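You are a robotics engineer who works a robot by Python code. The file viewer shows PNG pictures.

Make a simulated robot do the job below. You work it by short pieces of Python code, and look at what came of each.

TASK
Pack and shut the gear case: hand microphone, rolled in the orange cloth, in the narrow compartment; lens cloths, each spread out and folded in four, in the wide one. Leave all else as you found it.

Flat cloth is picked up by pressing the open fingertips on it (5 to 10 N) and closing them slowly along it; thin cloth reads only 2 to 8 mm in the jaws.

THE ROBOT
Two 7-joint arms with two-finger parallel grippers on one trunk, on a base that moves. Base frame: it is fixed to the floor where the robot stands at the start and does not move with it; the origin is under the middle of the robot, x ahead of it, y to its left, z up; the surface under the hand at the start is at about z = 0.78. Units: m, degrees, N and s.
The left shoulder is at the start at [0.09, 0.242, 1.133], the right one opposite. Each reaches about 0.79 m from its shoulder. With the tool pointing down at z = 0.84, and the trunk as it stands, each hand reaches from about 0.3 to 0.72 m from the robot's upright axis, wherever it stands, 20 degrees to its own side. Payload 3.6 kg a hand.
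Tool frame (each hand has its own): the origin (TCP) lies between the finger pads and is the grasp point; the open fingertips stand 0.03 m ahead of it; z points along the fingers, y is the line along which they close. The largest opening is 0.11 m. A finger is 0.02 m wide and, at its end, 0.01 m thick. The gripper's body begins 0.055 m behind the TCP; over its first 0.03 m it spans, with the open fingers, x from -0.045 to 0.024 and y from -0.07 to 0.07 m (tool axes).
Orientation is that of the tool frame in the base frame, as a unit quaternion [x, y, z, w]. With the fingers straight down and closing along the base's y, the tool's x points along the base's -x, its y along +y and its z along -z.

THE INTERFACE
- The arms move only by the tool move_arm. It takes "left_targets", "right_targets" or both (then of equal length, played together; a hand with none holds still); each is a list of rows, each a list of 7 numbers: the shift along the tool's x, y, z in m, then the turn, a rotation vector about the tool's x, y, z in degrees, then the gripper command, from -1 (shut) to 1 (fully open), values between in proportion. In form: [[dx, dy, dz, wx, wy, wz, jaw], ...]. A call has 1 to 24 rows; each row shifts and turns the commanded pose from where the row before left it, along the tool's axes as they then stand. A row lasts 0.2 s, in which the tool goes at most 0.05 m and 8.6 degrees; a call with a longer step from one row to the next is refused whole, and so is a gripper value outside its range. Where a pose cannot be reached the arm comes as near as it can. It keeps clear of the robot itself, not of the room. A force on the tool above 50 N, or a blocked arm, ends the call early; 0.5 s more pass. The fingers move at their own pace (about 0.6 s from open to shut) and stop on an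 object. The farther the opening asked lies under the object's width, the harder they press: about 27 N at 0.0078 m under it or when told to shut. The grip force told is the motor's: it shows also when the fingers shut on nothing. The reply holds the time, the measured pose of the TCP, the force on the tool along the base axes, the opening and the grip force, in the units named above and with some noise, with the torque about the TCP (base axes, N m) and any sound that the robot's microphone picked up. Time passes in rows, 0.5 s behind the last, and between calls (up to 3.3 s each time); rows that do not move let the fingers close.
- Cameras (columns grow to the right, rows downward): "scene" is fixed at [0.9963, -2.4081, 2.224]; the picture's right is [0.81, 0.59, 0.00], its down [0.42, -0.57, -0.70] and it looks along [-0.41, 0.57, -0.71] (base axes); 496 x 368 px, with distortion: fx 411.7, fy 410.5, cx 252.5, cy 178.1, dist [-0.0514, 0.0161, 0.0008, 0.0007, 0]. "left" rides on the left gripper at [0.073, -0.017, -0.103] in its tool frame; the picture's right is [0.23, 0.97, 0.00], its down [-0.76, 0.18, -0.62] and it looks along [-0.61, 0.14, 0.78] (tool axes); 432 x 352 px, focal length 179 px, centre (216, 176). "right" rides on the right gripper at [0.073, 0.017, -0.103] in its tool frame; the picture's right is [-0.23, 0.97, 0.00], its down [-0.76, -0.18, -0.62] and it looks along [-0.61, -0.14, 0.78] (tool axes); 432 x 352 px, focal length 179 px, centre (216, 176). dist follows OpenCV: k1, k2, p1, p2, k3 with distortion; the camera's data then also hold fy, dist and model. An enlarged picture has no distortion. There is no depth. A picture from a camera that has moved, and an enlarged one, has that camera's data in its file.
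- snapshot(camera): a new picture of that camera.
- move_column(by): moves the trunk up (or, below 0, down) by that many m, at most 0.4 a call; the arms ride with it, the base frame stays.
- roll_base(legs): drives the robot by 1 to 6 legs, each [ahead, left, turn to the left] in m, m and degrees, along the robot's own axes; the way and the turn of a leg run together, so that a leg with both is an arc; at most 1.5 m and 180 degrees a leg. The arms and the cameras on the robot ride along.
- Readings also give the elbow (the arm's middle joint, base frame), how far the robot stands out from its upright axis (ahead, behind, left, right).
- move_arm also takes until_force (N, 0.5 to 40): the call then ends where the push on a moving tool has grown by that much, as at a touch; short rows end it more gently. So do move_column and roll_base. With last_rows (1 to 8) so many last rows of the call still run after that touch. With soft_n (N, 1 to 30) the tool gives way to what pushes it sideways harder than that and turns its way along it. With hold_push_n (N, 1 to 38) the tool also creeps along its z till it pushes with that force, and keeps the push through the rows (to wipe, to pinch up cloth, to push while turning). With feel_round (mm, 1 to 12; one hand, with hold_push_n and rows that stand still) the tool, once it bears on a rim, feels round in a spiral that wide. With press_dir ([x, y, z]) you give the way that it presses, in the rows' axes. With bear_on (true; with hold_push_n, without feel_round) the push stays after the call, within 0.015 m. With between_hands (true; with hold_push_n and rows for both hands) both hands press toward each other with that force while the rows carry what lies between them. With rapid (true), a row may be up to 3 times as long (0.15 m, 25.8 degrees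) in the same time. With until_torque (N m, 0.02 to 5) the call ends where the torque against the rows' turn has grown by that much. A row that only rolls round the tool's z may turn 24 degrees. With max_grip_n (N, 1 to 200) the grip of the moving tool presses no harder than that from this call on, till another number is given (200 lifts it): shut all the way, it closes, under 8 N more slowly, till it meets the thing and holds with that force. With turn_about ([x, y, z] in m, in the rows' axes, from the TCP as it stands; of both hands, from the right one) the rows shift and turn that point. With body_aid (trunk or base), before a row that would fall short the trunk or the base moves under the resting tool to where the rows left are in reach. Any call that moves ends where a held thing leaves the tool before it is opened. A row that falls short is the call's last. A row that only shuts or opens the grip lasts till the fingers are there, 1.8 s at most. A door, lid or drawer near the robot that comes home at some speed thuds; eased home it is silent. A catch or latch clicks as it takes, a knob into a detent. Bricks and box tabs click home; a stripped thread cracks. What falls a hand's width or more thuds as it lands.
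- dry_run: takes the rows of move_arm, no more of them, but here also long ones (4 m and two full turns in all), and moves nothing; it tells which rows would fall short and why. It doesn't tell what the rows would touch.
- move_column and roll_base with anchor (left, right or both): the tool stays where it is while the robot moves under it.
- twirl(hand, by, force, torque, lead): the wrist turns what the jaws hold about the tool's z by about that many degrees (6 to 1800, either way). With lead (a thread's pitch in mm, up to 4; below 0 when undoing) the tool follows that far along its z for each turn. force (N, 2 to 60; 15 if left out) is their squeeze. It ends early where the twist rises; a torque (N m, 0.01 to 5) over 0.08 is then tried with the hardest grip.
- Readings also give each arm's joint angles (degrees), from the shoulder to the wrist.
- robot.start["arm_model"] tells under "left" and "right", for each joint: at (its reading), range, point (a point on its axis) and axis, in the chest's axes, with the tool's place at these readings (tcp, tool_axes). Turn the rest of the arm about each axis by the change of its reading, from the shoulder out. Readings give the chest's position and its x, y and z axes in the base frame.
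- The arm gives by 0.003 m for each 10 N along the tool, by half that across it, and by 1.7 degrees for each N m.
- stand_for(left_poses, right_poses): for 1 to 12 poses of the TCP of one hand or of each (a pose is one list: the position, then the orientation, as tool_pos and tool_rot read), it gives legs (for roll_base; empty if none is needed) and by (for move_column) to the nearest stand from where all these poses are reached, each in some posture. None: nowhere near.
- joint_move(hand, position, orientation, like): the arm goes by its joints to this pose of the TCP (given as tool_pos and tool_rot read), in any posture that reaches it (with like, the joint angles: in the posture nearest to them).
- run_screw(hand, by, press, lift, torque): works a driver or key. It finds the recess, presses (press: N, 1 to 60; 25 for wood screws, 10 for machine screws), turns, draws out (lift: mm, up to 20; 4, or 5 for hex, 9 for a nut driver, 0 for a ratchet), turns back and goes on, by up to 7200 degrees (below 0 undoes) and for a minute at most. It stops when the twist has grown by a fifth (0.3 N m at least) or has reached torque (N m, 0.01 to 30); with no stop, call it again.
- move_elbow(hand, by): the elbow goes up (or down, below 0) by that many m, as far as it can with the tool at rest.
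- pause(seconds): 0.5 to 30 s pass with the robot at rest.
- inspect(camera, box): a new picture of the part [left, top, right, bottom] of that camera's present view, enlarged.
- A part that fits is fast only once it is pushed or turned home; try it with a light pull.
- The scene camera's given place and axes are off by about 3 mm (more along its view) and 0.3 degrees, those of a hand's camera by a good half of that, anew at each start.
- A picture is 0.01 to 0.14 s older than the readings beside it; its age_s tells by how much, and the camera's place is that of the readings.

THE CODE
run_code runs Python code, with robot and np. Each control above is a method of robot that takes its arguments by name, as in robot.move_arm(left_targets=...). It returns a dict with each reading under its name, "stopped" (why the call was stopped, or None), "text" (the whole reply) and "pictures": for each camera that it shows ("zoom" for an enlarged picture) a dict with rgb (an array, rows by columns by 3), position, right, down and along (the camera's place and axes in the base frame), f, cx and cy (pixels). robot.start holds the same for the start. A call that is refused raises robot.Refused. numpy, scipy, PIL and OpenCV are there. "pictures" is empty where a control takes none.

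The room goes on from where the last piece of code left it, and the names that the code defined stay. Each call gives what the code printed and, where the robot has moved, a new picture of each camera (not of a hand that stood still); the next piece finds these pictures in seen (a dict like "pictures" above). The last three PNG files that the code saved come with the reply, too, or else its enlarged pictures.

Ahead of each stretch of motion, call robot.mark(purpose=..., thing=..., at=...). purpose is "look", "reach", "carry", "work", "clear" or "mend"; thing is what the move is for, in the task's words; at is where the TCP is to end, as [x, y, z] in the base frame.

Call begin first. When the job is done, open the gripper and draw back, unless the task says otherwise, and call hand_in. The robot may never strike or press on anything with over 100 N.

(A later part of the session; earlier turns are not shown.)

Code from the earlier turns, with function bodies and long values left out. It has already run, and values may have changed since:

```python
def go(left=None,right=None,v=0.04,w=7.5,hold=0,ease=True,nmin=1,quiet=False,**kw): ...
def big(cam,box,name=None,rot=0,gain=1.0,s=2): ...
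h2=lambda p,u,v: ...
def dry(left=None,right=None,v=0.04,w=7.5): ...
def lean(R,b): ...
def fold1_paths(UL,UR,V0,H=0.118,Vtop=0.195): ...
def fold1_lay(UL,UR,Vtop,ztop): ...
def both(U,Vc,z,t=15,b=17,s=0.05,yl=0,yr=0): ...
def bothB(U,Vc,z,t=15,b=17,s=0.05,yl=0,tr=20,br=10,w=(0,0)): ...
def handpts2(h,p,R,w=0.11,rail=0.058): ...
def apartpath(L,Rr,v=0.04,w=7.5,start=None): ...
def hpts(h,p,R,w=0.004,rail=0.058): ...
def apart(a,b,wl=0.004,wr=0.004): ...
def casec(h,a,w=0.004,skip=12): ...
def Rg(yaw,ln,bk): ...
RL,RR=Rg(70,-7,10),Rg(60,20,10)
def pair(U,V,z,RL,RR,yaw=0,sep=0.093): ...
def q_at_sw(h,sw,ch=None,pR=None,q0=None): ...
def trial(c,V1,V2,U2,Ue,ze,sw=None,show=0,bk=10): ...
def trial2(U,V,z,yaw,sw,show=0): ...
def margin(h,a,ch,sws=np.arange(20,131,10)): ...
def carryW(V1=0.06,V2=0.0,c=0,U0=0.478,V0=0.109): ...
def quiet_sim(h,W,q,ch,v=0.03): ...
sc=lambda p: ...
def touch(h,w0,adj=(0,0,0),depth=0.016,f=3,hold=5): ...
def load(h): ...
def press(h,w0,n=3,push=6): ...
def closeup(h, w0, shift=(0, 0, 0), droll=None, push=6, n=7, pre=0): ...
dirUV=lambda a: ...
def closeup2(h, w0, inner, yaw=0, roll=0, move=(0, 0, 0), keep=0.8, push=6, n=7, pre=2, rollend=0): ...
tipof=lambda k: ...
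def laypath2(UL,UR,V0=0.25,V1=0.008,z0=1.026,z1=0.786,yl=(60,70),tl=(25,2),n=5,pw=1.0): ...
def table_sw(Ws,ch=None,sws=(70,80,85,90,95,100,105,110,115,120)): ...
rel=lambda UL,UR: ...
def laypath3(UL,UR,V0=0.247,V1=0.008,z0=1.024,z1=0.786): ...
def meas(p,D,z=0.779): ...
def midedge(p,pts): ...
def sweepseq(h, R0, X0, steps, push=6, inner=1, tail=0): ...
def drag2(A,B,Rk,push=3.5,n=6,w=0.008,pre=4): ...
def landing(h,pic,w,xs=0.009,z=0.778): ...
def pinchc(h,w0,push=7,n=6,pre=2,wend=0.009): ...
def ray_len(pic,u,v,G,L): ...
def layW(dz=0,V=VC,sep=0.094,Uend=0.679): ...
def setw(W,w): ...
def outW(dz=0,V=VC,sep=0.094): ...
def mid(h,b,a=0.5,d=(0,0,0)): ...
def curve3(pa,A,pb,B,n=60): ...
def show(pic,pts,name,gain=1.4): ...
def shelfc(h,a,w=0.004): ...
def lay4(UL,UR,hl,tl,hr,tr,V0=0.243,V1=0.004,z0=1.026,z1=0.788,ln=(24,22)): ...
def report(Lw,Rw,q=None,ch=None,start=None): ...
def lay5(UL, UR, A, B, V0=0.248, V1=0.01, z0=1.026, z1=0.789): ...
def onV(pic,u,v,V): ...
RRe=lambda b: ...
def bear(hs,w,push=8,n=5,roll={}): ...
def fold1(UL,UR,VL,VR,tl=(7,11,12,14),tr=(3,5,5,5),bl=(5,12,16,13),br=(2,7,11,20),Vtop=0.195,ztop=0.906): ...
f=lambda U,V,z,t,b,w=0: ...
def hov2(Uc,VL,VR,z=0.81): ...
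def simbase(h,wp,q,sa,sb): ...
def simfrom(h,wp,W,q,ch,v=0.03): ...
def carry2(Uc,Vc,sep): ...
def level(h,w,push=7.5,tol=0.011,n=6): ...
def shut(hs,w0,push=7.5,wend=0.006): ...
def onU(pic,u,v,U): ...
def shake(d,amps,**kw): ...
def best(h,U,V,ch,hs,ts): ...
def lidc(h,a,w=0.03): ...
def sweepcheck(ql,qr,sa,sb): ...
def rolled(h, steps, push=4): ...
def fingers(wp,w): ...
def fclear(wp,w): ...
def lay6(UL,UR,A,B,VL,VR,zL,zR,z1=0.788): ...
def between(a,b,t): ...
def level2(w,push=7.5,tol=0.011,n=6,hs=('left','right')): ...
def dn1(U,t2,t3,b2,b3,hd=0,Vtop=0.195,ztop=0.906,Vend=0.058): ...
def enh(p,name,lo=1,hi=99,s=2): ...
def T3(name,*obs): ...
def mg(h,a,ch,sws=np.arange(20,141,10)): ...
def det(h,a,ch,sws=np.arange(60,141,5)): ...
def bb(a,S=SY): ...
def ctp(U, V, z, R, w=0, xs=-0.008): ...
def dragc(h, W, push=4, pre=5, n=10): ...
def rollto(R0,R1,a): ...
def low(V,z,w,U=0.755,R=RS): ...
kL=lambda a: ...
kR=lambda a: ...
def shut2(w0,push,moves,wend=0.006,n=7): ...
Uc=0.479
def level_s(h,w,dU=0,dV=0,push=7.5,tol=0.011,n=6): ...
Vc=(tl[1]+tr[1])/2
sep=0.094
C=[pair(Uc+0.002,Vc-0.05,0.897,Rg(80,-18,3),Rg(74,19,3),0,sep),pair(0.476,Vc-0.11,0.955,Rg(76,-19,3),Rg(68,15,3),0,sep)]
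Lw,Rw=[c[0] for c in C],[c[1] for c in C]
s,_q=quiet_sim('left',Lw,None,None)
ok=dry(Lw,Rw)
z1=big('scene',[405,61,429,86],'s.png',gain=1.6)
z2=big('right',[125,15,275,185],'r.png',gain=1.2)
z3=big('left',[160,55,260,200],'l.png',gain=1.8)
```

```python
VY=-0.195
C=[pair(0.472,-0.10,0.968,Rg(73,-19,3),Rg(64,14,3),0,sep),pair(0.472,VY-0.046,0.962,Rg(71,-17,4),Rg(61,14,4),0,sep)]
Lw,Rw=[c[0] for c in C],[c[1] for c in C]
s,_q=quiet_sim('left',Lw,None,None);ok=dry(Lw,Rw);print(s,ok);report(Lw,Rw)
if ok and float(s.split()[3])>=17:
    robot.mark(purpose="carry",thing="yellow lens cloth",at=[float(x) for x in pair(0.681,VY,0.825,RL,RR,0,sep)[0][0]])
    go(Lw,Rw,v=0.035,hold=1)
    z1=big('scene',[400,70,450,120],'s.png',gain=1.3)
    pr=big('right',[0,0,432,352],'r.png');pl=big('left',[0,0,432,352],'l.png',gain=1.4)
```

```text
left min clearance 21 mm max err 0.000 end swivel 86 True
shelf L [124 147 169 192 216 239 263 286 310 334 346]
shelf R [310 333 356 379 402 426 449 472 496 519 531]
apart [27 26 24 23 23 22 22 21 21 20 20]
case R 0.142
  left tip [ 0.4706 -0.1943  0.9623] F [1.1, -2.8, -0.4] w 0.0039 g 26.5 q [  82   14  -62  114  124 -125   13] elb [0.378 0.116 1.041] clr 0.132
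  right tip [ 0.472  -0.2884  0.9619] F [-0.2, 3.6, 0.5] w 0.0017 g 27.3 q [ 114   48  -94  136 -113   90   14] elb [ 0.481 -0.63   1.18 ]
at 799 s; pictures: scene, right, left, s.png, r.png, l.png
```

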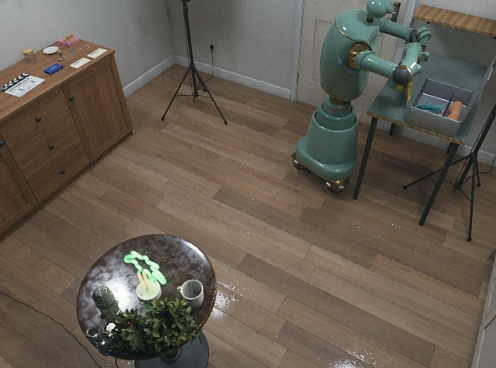

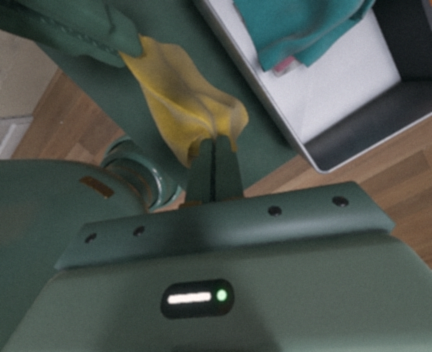

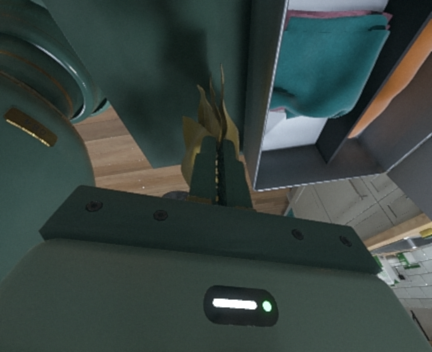

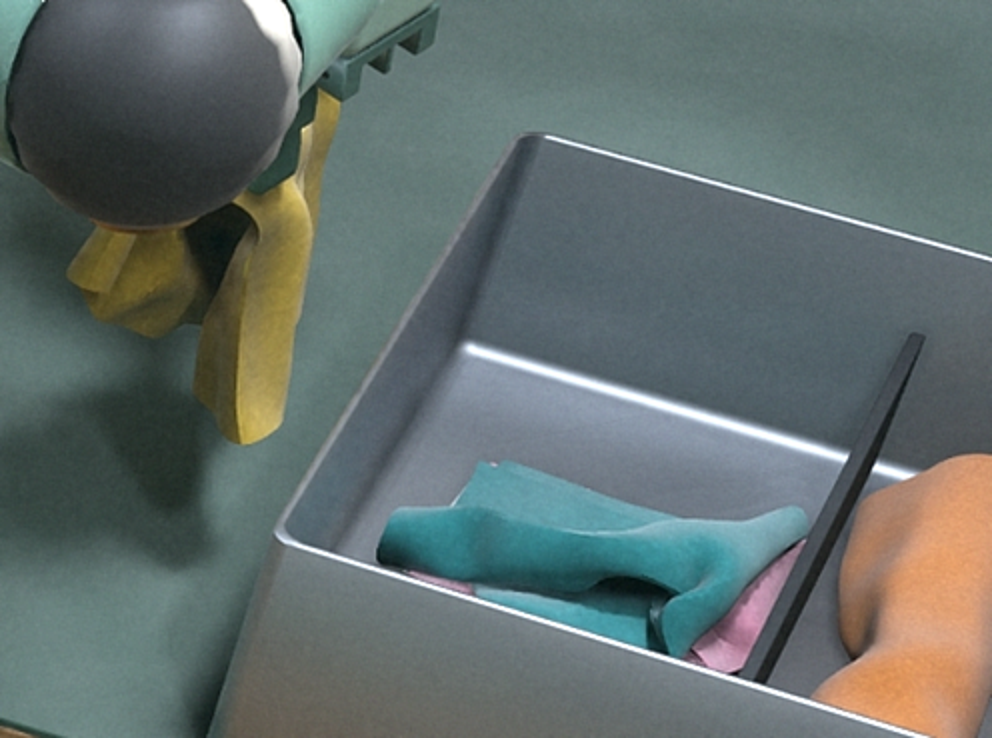

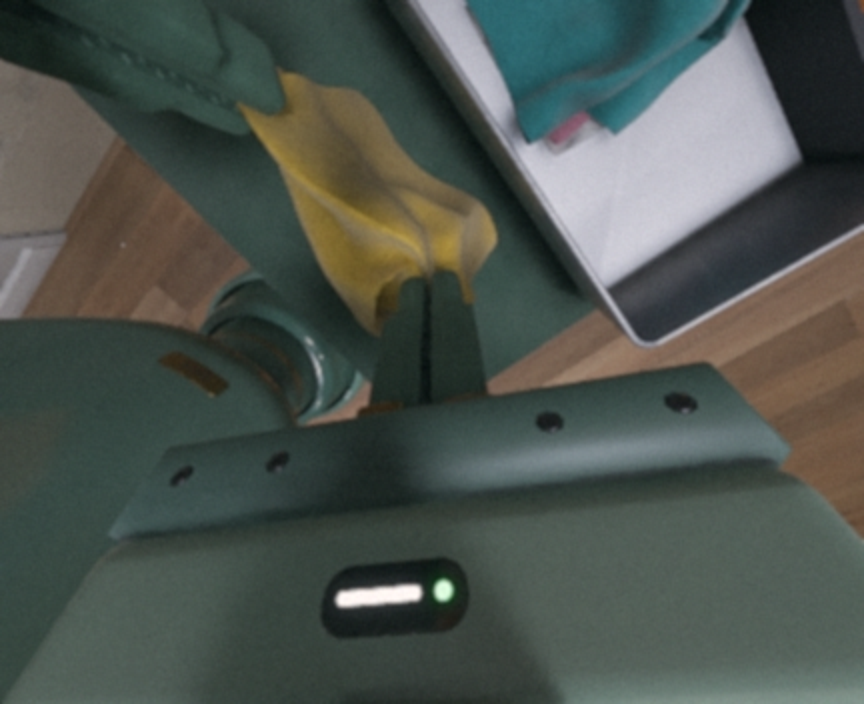

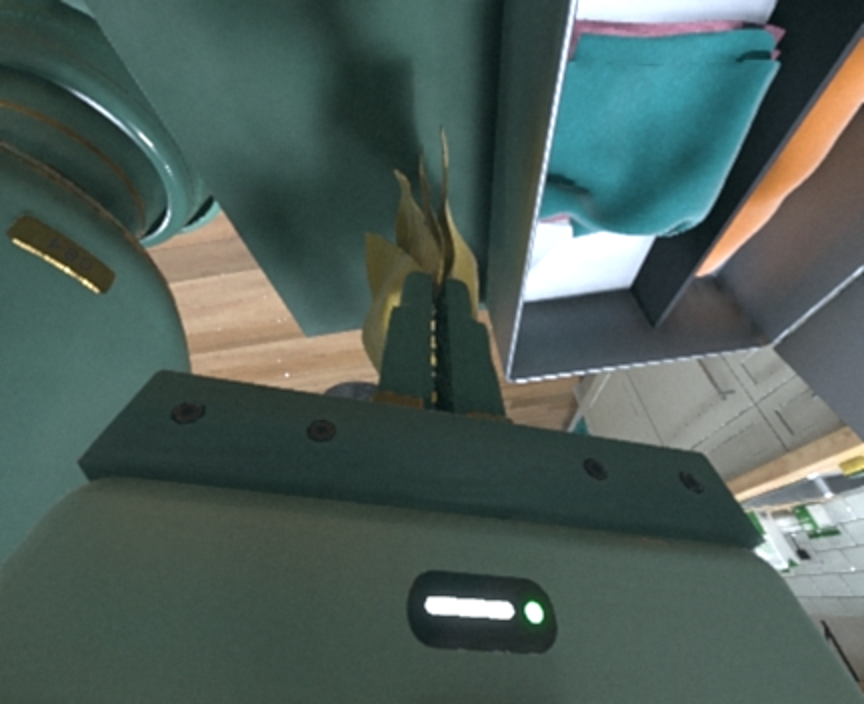

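```python
sep=0.093
C=[pair(0.505,VY-0.038,0.950,Rg(71,-16,5),Rg(61,15,5),0,sep),pair(0.540,VY-0.019,0.926,Rg(70,-13,7),Rg(60,17,7),0,sep),pair(0.580,VY,0.897,Rg(70,-9,8),Rg(60,19,8),0,sep)]
Lw,Rw=[c[0] for c in C],[c[1] for c in C]
s,_q=quiet_sim('left',Lw,None,None);ok=dry(Lw,Rw);print(s,ok);report(Lw,Rw)
print([round(casec('left',a),3) for a in Lw])
if ok and float(s.split()[3])>=17:
    go(Lw,Rw,v=0.02,hold=1)
    z1=big('scene',[404,78,454,120],'s.png',gain=1.3)
    pr=big('right',[0,0,432,352],'r.png');pl=big('left',[0,0,432,352],'l.png',gain=1.4)
```

```text
left min clearance 136 mm max err 0.000 end swivel 72 True
shelf L [345 341 336 330 326 322 321]
shelf R [530 526 520 513 507 501 499]
apart [20 20 21 21 22 22 22]
case R 0.074
[np.float64(0.142), np.float64(0.114), np.float64(0.081)]
  left tip [ 0.5801 -0.1483  0.8973] F [1.2, -2.8, -0.2] w 0.0039 g 26.9 q [  75   10  -59   92  106 -128  -10] elb [0.373 0.09  1.007] clr 0.165
  right tip [ 0.5802 -0.243   0.8967] F [-0.3, 3.1, 0.4] w 0.0017 g 27.3 q [ 103   42  -97  114 -120   77    5] elb [ 0.501 -0.597  1.134]
at 802 s; pictures: scene, right, left, s.png, r.png, l.png
```

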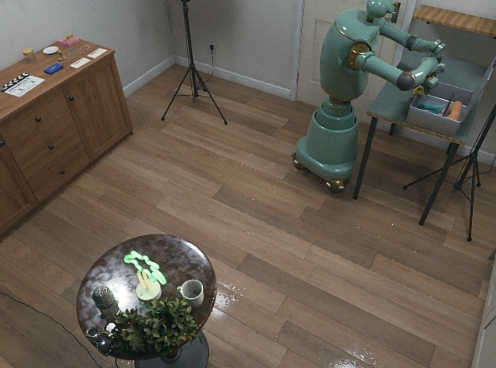

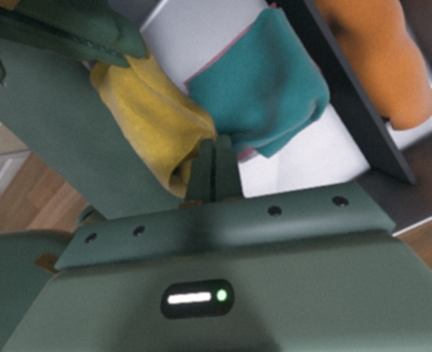

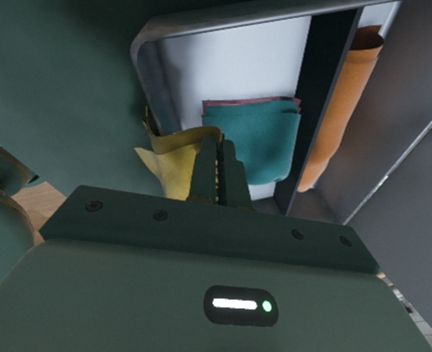

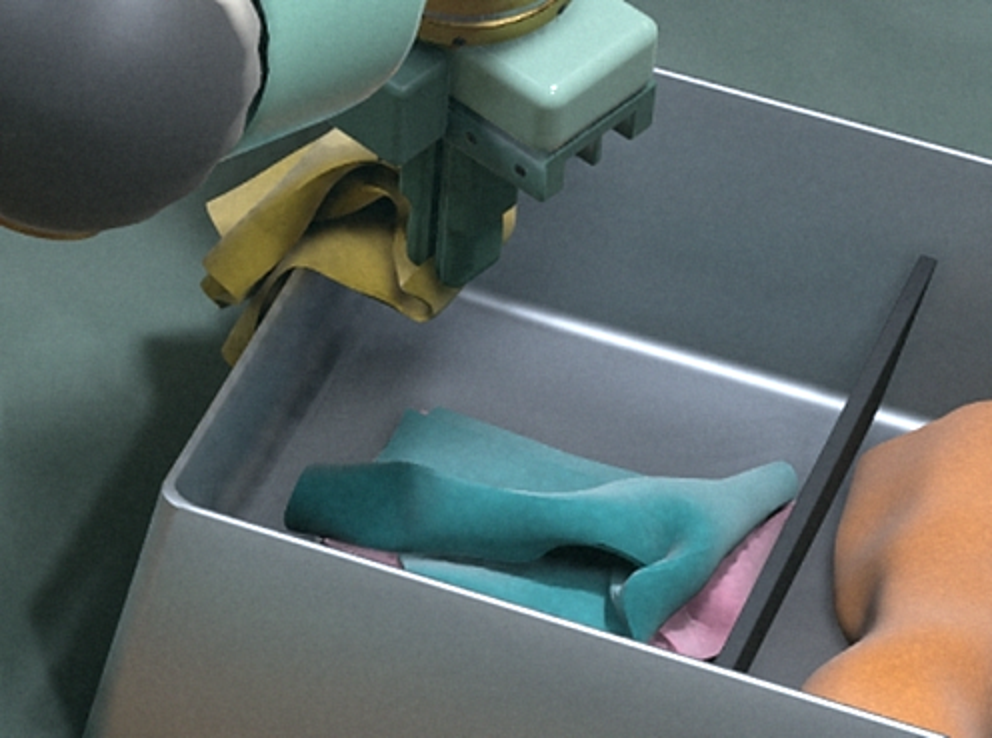

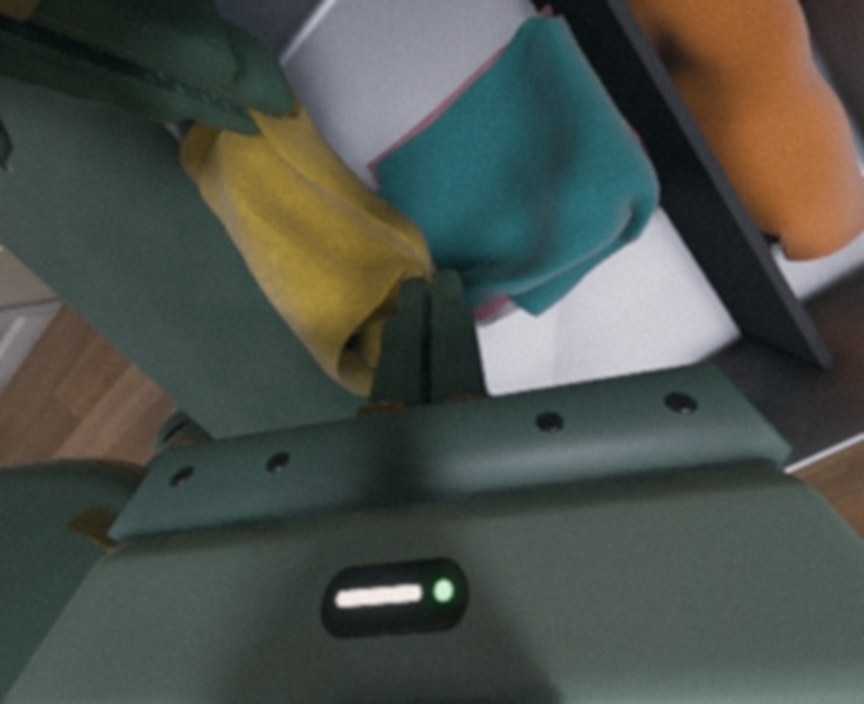

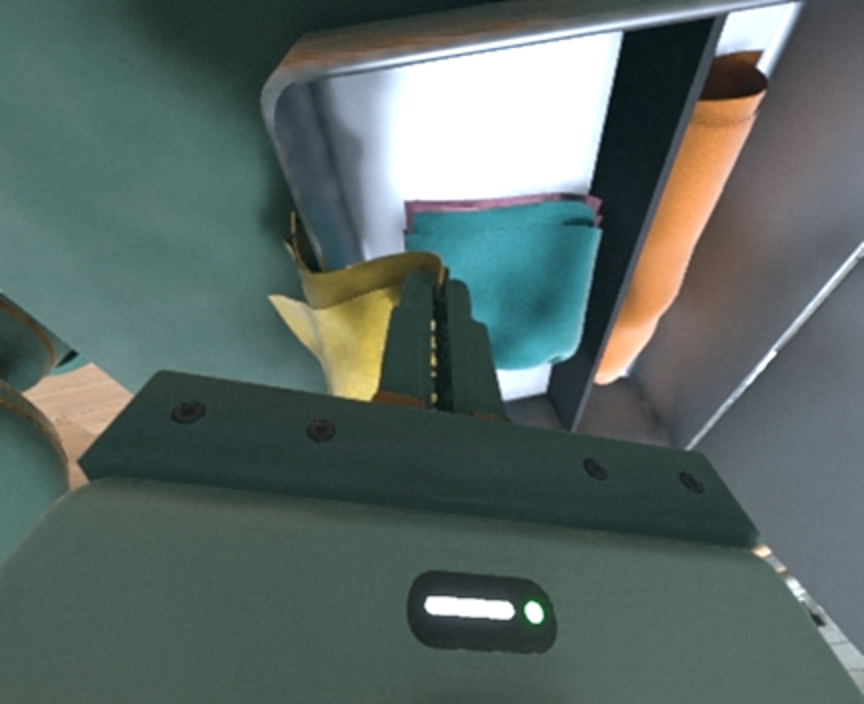

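```python
z1=big('scene',[411,81,433,99],'s.png',gain=1.7)
z2=big('right',[80,45,240,205],'r.png',gain=1.3)
z3=big('left',[125,95,245,205],'l.png',gain=1.8)
```

```text
at 802 s; pictures: s.png, r.png, l.png
```

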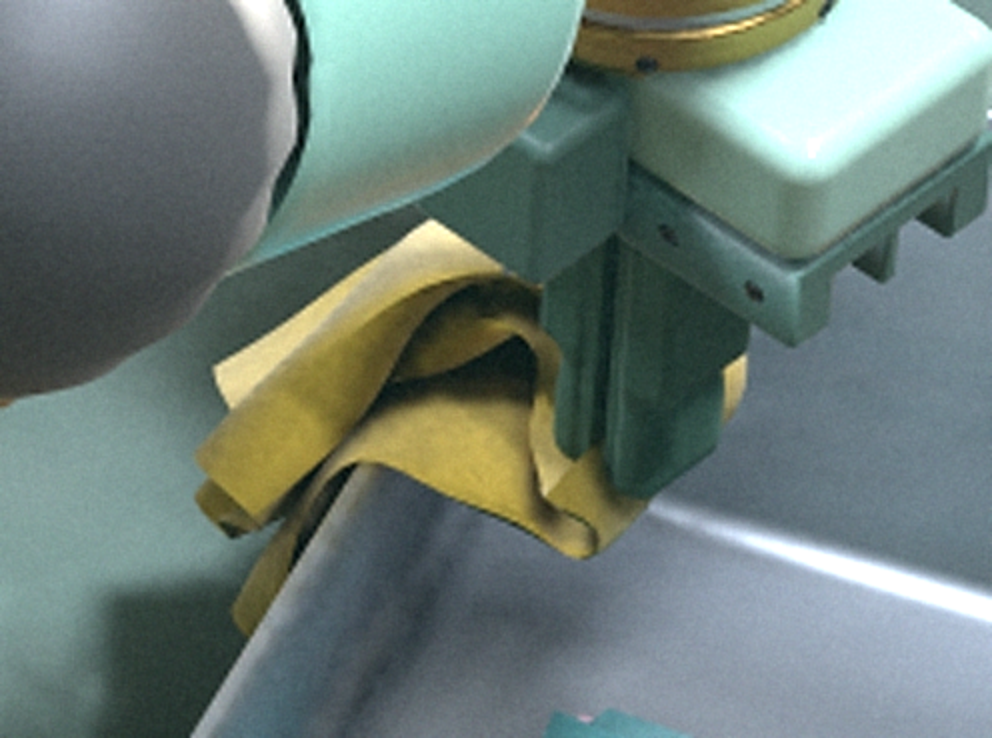

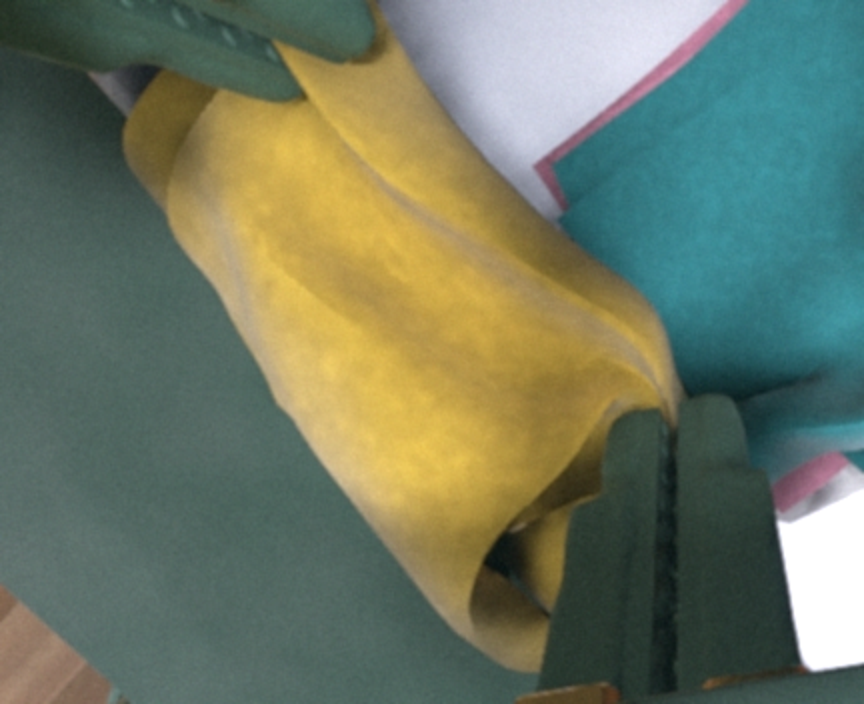

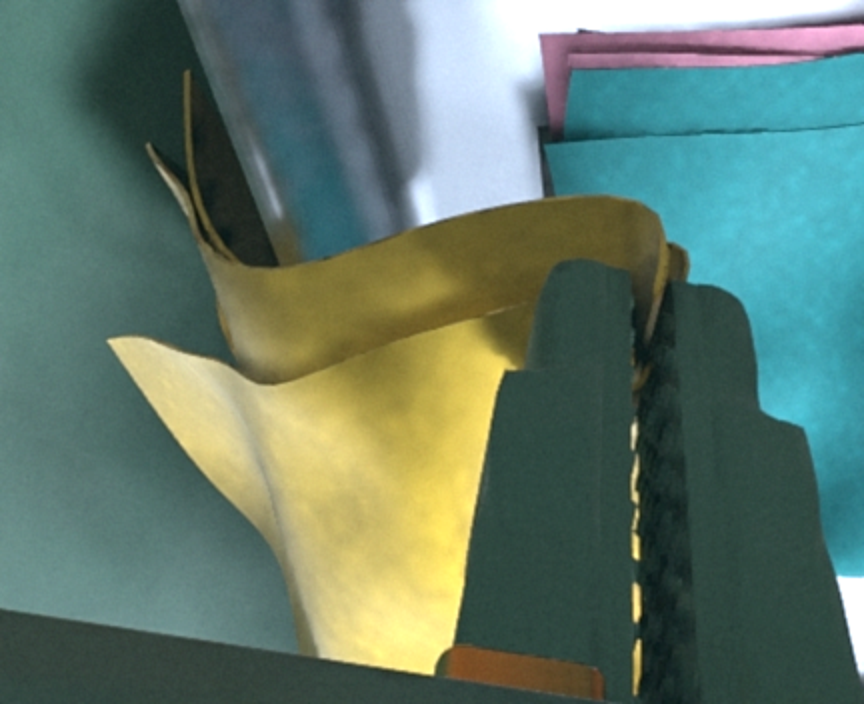

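```python
dz=0.028
C=[pair(0.620,VY+0.004,0.876,Rg(70,-8,7),Rg(60,20,7),0,sep),pair(0.650,VY+0.006,0.852,Rg(70,-7,7),Rg(60,20,7),0,sep),pair(0.681,VY+0.008,0.797+dz,RL,RR,0,sep)]
Lw,Rw=[c[0] for c in C],[c[1] for c in C]
s,_q=quiet_sim('left',Lw,None,None);ok=dry(Lw,Rw);print(s,ok);report(Lw,Rw)
print([round(casec('left',a),3) for a in Lw],[round(casec('left',a,skip=0),3) for a in Lw],[round(lidc('left',a),3) for a in Lw],[round(lidc('right',a),3) for a in Rw])
if ok and float(s.split()[3])>=17 and min(casec('left',a) for a in Lw)>0.012:
    go(Lw,Rw,v=0.02,hold=1,until_force=6)
    z1=big('scene',[408,84,458,124],'s.png',gain=1.3)
    pr=big('right',[0,0,432,352],'r.png');pl=big('left',[0,0,432,352],'l.png',gain=1.4)
```

```text
left min clearance 173 mm max err 0.000 end swivel 62 True
shelf L [321 322 324 328 331 334]
shelf R [499 499 499 500 502 503]
apart [22 23 24 23 23 23]
case R 0.041
[np.float64(0.063), np.float64(0.04), np.float64(0.014)] [np.float64(0.052), np.float64(0.04), np.float64(0.012)] [np.float64(0.148), np.float64(0.118), np.float64(0.092)] [np.float64(0.139), np.float64(0.109), np.float64(0.086)]
  left tip [ 0.6821 -0.1399  0.8254] F [-0.1, -1.2, 0.0] w 0.0039 g 27.2 q [  75   -4  -54   54   81 -108  -44] elb [0.389 0.019 1.007] clr 0.233
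  right tip [ 0.6814 -0.2325  0.8252] F [-0.3, 1.2, 0.1] w 0.0017 g 27.3 q [  93   34  -97   88 -116   66  -11] elb [ 0.512 -0.56   1.088]
at 808 s; pictures: scene, right, left, s.png, r.png, l.png
```

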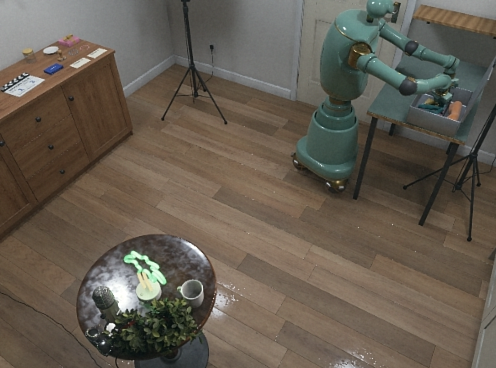

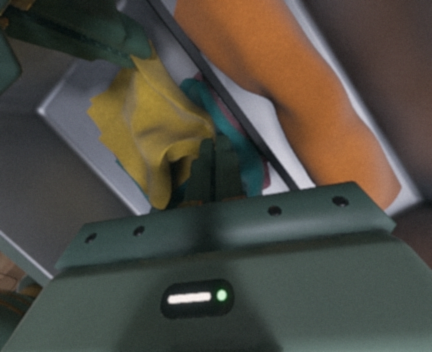

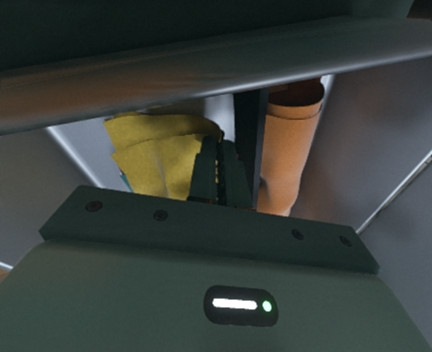

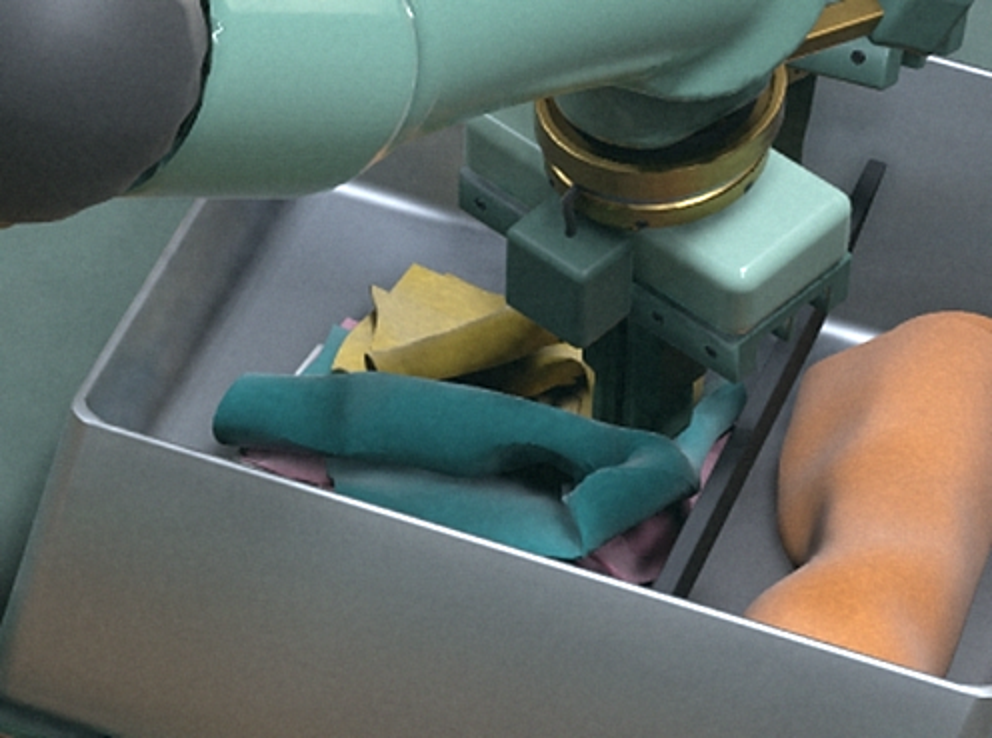

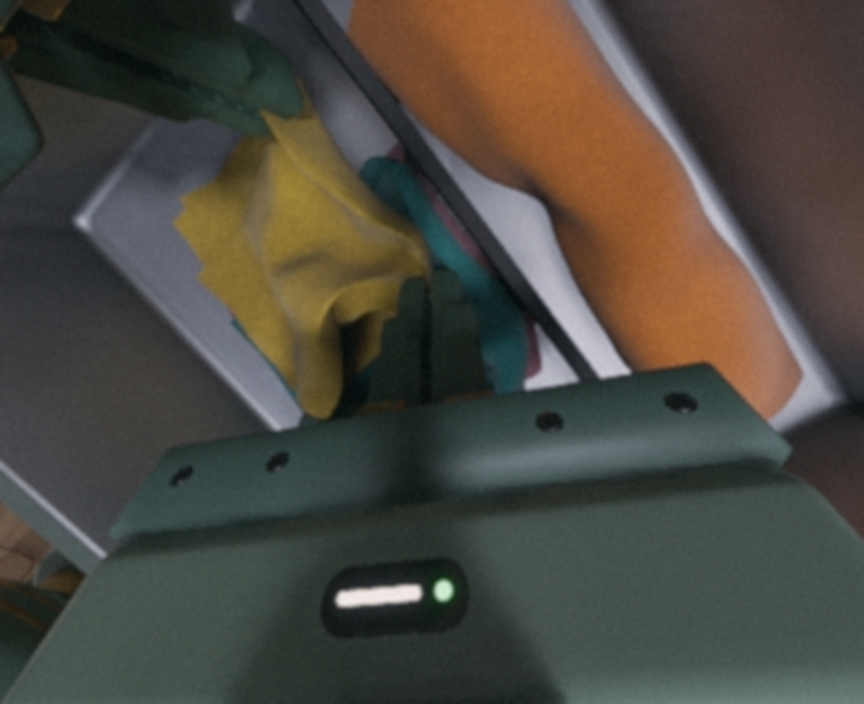

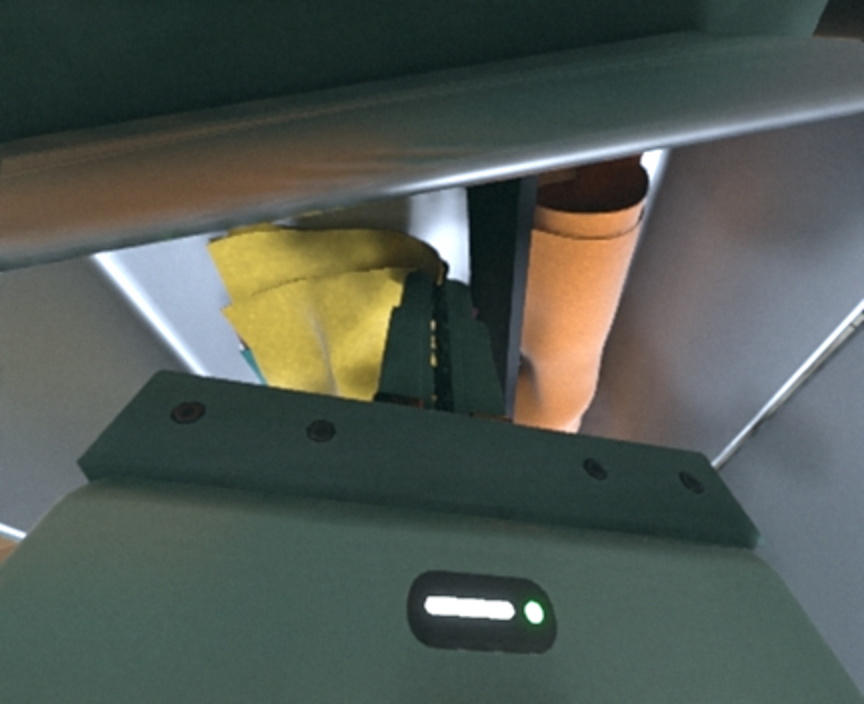

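```python
V_=VY+0.008
C=setw([pair(0.683,V_,0.798+dz,RL,RR,0,sep)],0.011)+setw([pair(0.683,V_,0.799+dz,RL,RR,0,sep)],0.012)+setw([pair(0.685,V_,0.815+dz,RL,RR,0,sep+0.003)],0.013)+setw([pair(0.672,V_,0.885,RL,RR,0,sep+0.01),pair(0.645,V_-0.002,0.925,Rg(68,-9,10),Rg(60,20,10),0,0.12)],0.016)
Lw,Rw=[c[0] for c in C],[c[1] for c in C]
s,_q=quiet_sim('left',Lw,None,None);ok=dry(Lw,Rw);print(s,ok)
print([round(casec('left',a,w=0.013,skip=0),3) for a in Lw],[round(casec('right',a,w=0.013,skip=0),3) for a in Rw])
robot.mark(purpose="clear",thing="yellow lens cloth",at=[float(x) for x in Lw[-1][0]])
go(Lw[:2],Rw[:2],nmin=2,hold=1,quiet=True)
go(Lw[2:],Rw[2:],v=0.025,hold=1)
z1=big('scene',[408,84,458,124],'s.png',gain=1.3)
pr=big('right',[0,0,432,352],'r.png');pl=big('left',[0,0,432,352],'l.png',gain=1.4)
```

```text
left min clearance 187 mm max err 0.000 end swivel 65 True
[np.float64(0.005), np.float64(0.005), np.float64(0.003), np.float64(0.043), np.float64(0.049)] [np.float64(0.005), np.float64(0.005), np.float64(0.003), np.float64(0.043), np.float64(0.091)]
  left tip [ 0.6445 -0.1297  0.925 ] F [0.5, -0.1, -0.2] w 0.0157 g 0.1 q [  80    4  -52   74  102 -128  -26] elb [0.391 0.063 1.031] clr 0.185
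  right tip [ 0.6447 -0.2485  0.9256] F [0.0, 0.1, -0.3] w 0.0154 g 0.0 q [ 106   41  -96  102 -113   76   -8] elb [ 0.503 -0.592  1.148]
at 810 s; pictures: scene, right, left, s.png, r.png, l.png
```

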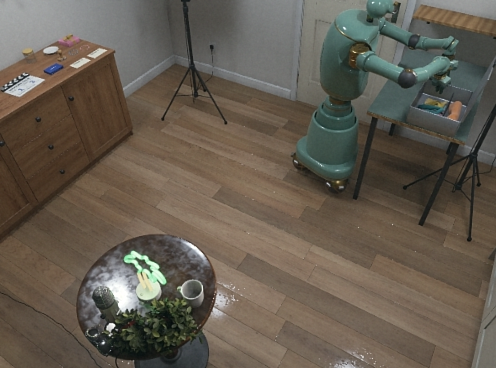

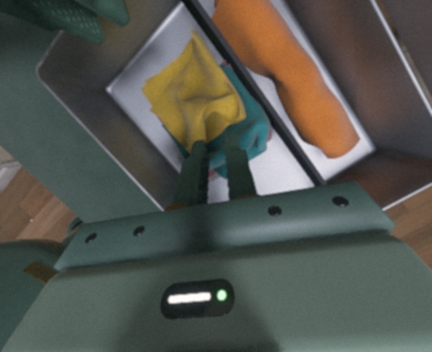

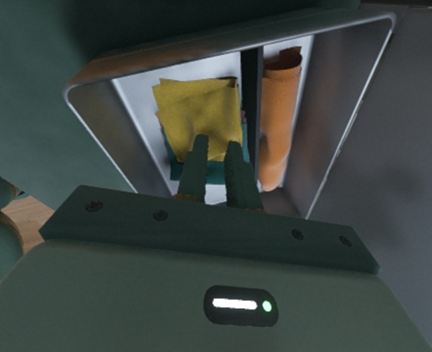

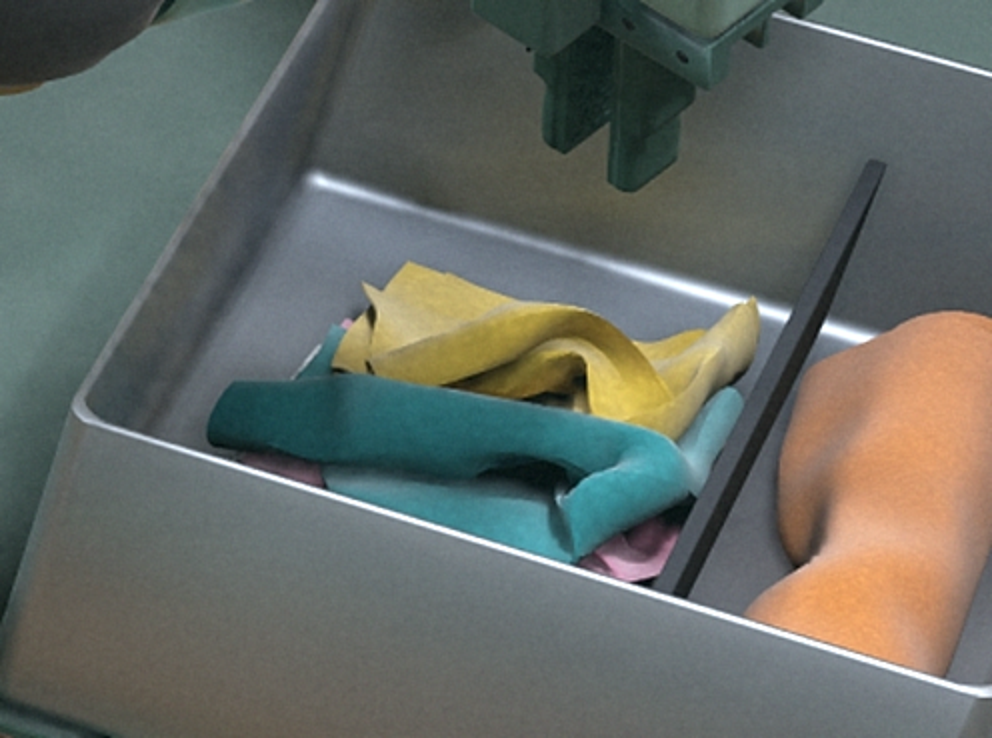

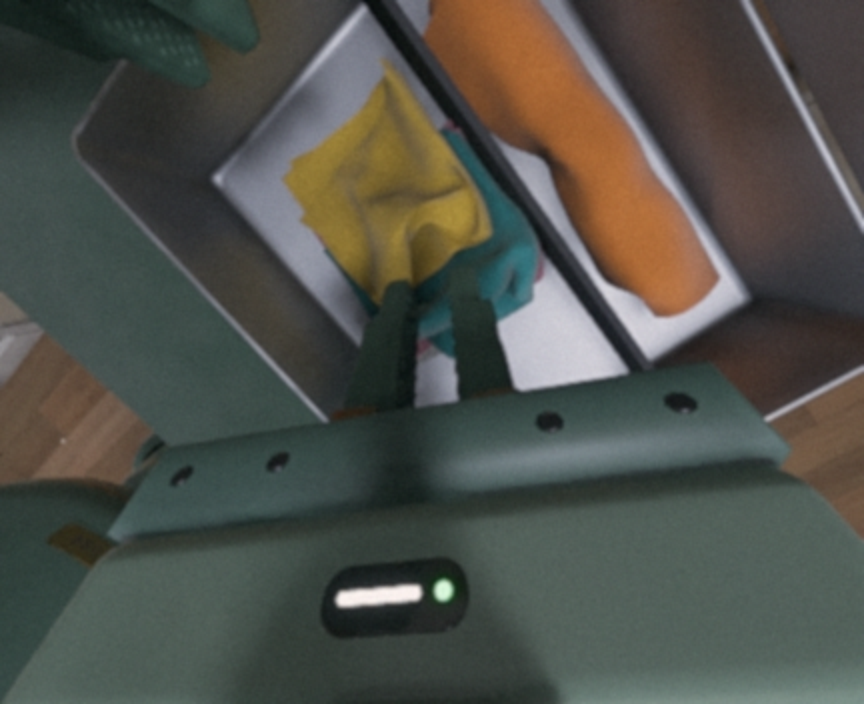

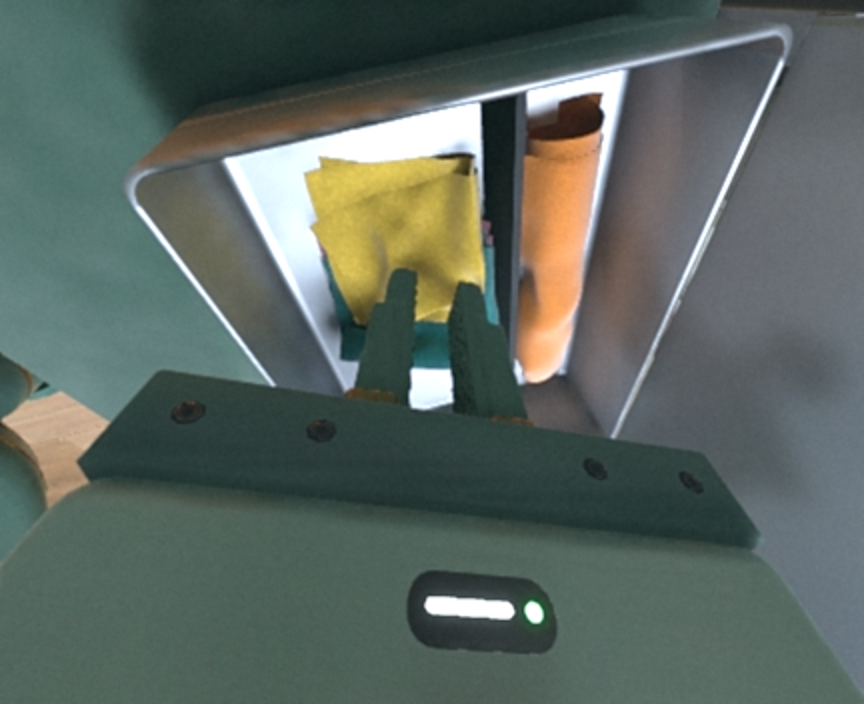

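```python
z1=big('scene',[416,94,448,118],'s.png',gain=1.5)
z2=big('right',[125,15,285,185],'r.png',gain=1.3)
z3=big('left',[135,65,265,195],'l.png',gain=1.2)
```

```text
at 810 s; pictures: s.png, r.png, l.png
```

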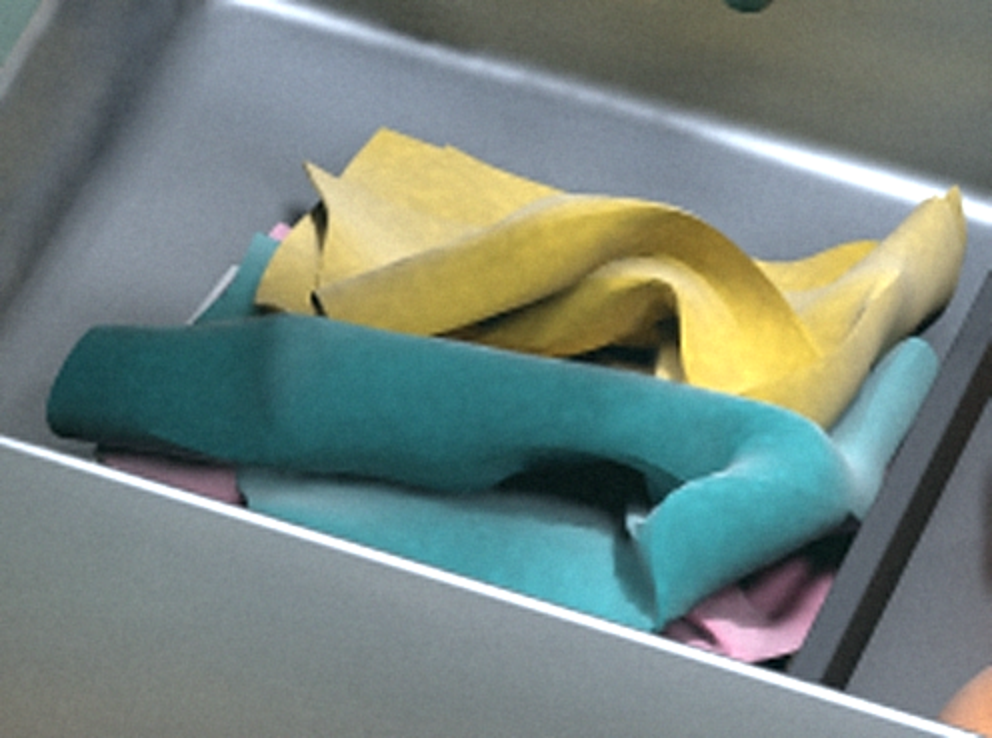

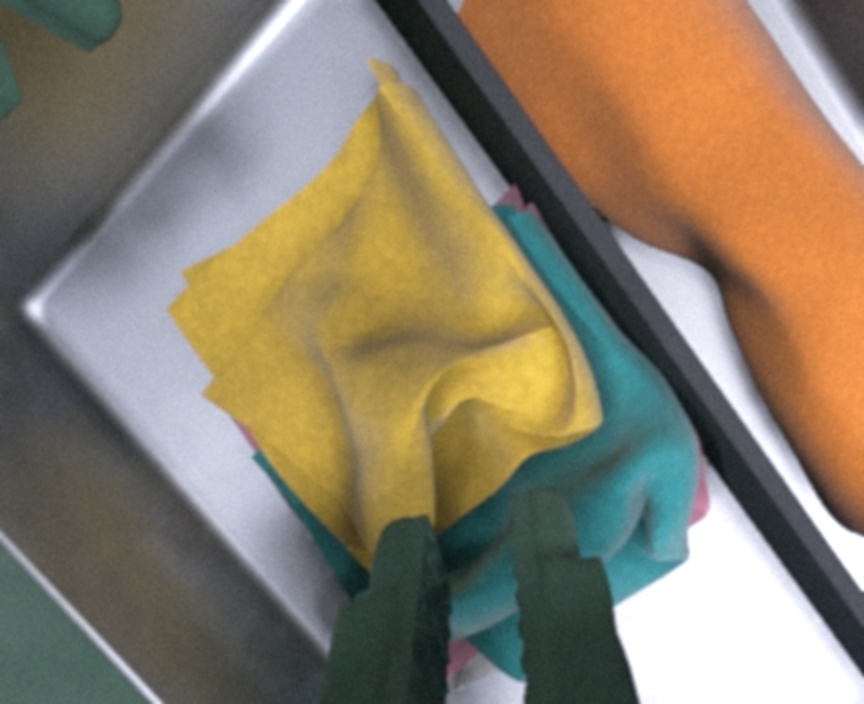

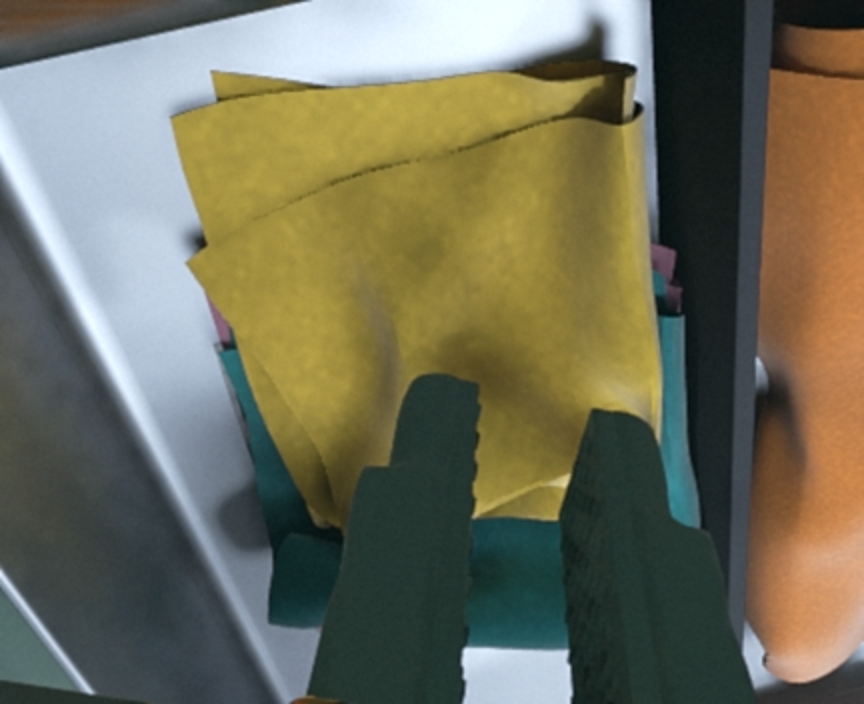

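```python
T3('top corner',(z1,305,162),(z2,204,392),(z3,186,263))
T3('2nd corner',(z1,382,128),(z2,169,310),(z3,171,118))
T3('3rd corner',(z1,448,146),(z2,182,272),(z3,211,70))
T3('fold +V end',(z1,955,188),(z2,370,60),(z3,635,66))
T3('puff apex',(z1,660,205),(z2,440,385))
T3('puff apex2',(z1,650,258),(z2,470,400))
T3('spine/fold junction',(z1,825,355),(z2,552,330))
T3('teal corner',(z1,255,234),(z2,253,456),(z3,218,349))
T3('teal spine end',(z1,92,328),(z3,285,535))
print(onV(z1,*h2(z1,450,345)[1:],-0.275) if False else '')
```

```text
top corner [ 0.579 -0.146  0.794] [0.0012, 0.002, 0.0012]
2nd corner [ 0.588 -0.115  0.787] [0.0008, 0.0013, 0.0007]
3rd corner [ 0.6   -0.108  0.783] [0.0008, 0.0012, 0.0007]
fold +V end [ 0.695 -0.121  0.811] [0.0016, 0.0002, 0.0014]
puff apex [ 0.65  -0.208  0.843] [0.0027, 0.0027]
puff apex2 [ 0.653 -0.217  0.836] [0.0035, 0.0035]
spine/fold junction [ 0.687 -0.217  0.827] [0.0014, 0.0014]
teal corner [ 0.576 -0.174  0.792] [0.0009, 0.0014, 0.0008]
teal spine end [ 0.565 -0.24   0.8  ] [0.0077, 0.0077]

at 810 s; pictures: none, as the robot has not moved
```

```python
T3('near spine end',(z1,313,297),(z3,343,525))
T3('far spine end',(z1,255,302),(z3,317,525))
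T3('far spine end r',(z1,255,302),(z2,368,568))
T3('edge mid',(z1,325,215),(z3,300,420))
T3('fold -V end',(z1,825,425),(z2,598,428))
T3('teal fold -V',(z1,640,520),(z2,688,555))
for V in(-0.26,-0.27,-0.28): print(V,np.round(onV(z1,300,318,V),3),np.round(onV(z1,600,368,V),3),np.round(onV(z1,800,420,V),3))
z4=big('scene',[420,97,434,108],'s.png',gain=1.5)
```

```text
near spine end [ 0.594 -0.229  0.815] [0.0002, 0.0002]
far spine end [ 0.585 -0.23   0.811] [0.001, 0.001]
far spine end r [ 0.587 -0.234  0.813] [0.0023, 0.0023]
edge mid [ 0.591 -0.192  0.81 ] [0.0026, 0.0026]
fold -V end [ 0.687 -0.248  0.831] [0.0049, 0.0049]
teal fold -V [ 0.674 -0.298  0.832] [0.0055, 0.0055]
-0.26 [ 0.596 -0.26   0.83 ] [ 0.65  -0.26   0.837] [ 0.688 -0.26   0.838]
-0.27 [ 0.597 -0.27   0.836] [ 0.651 -0.27   0.843] [ 0.688 -0.27   0.844]
-0.28 [ 0.597 -0.28   0.842] [ 0.652 -0.28   0.849] [ 0.688 -0.28   0.85 ]
at 810 s; pictures: s.png
```

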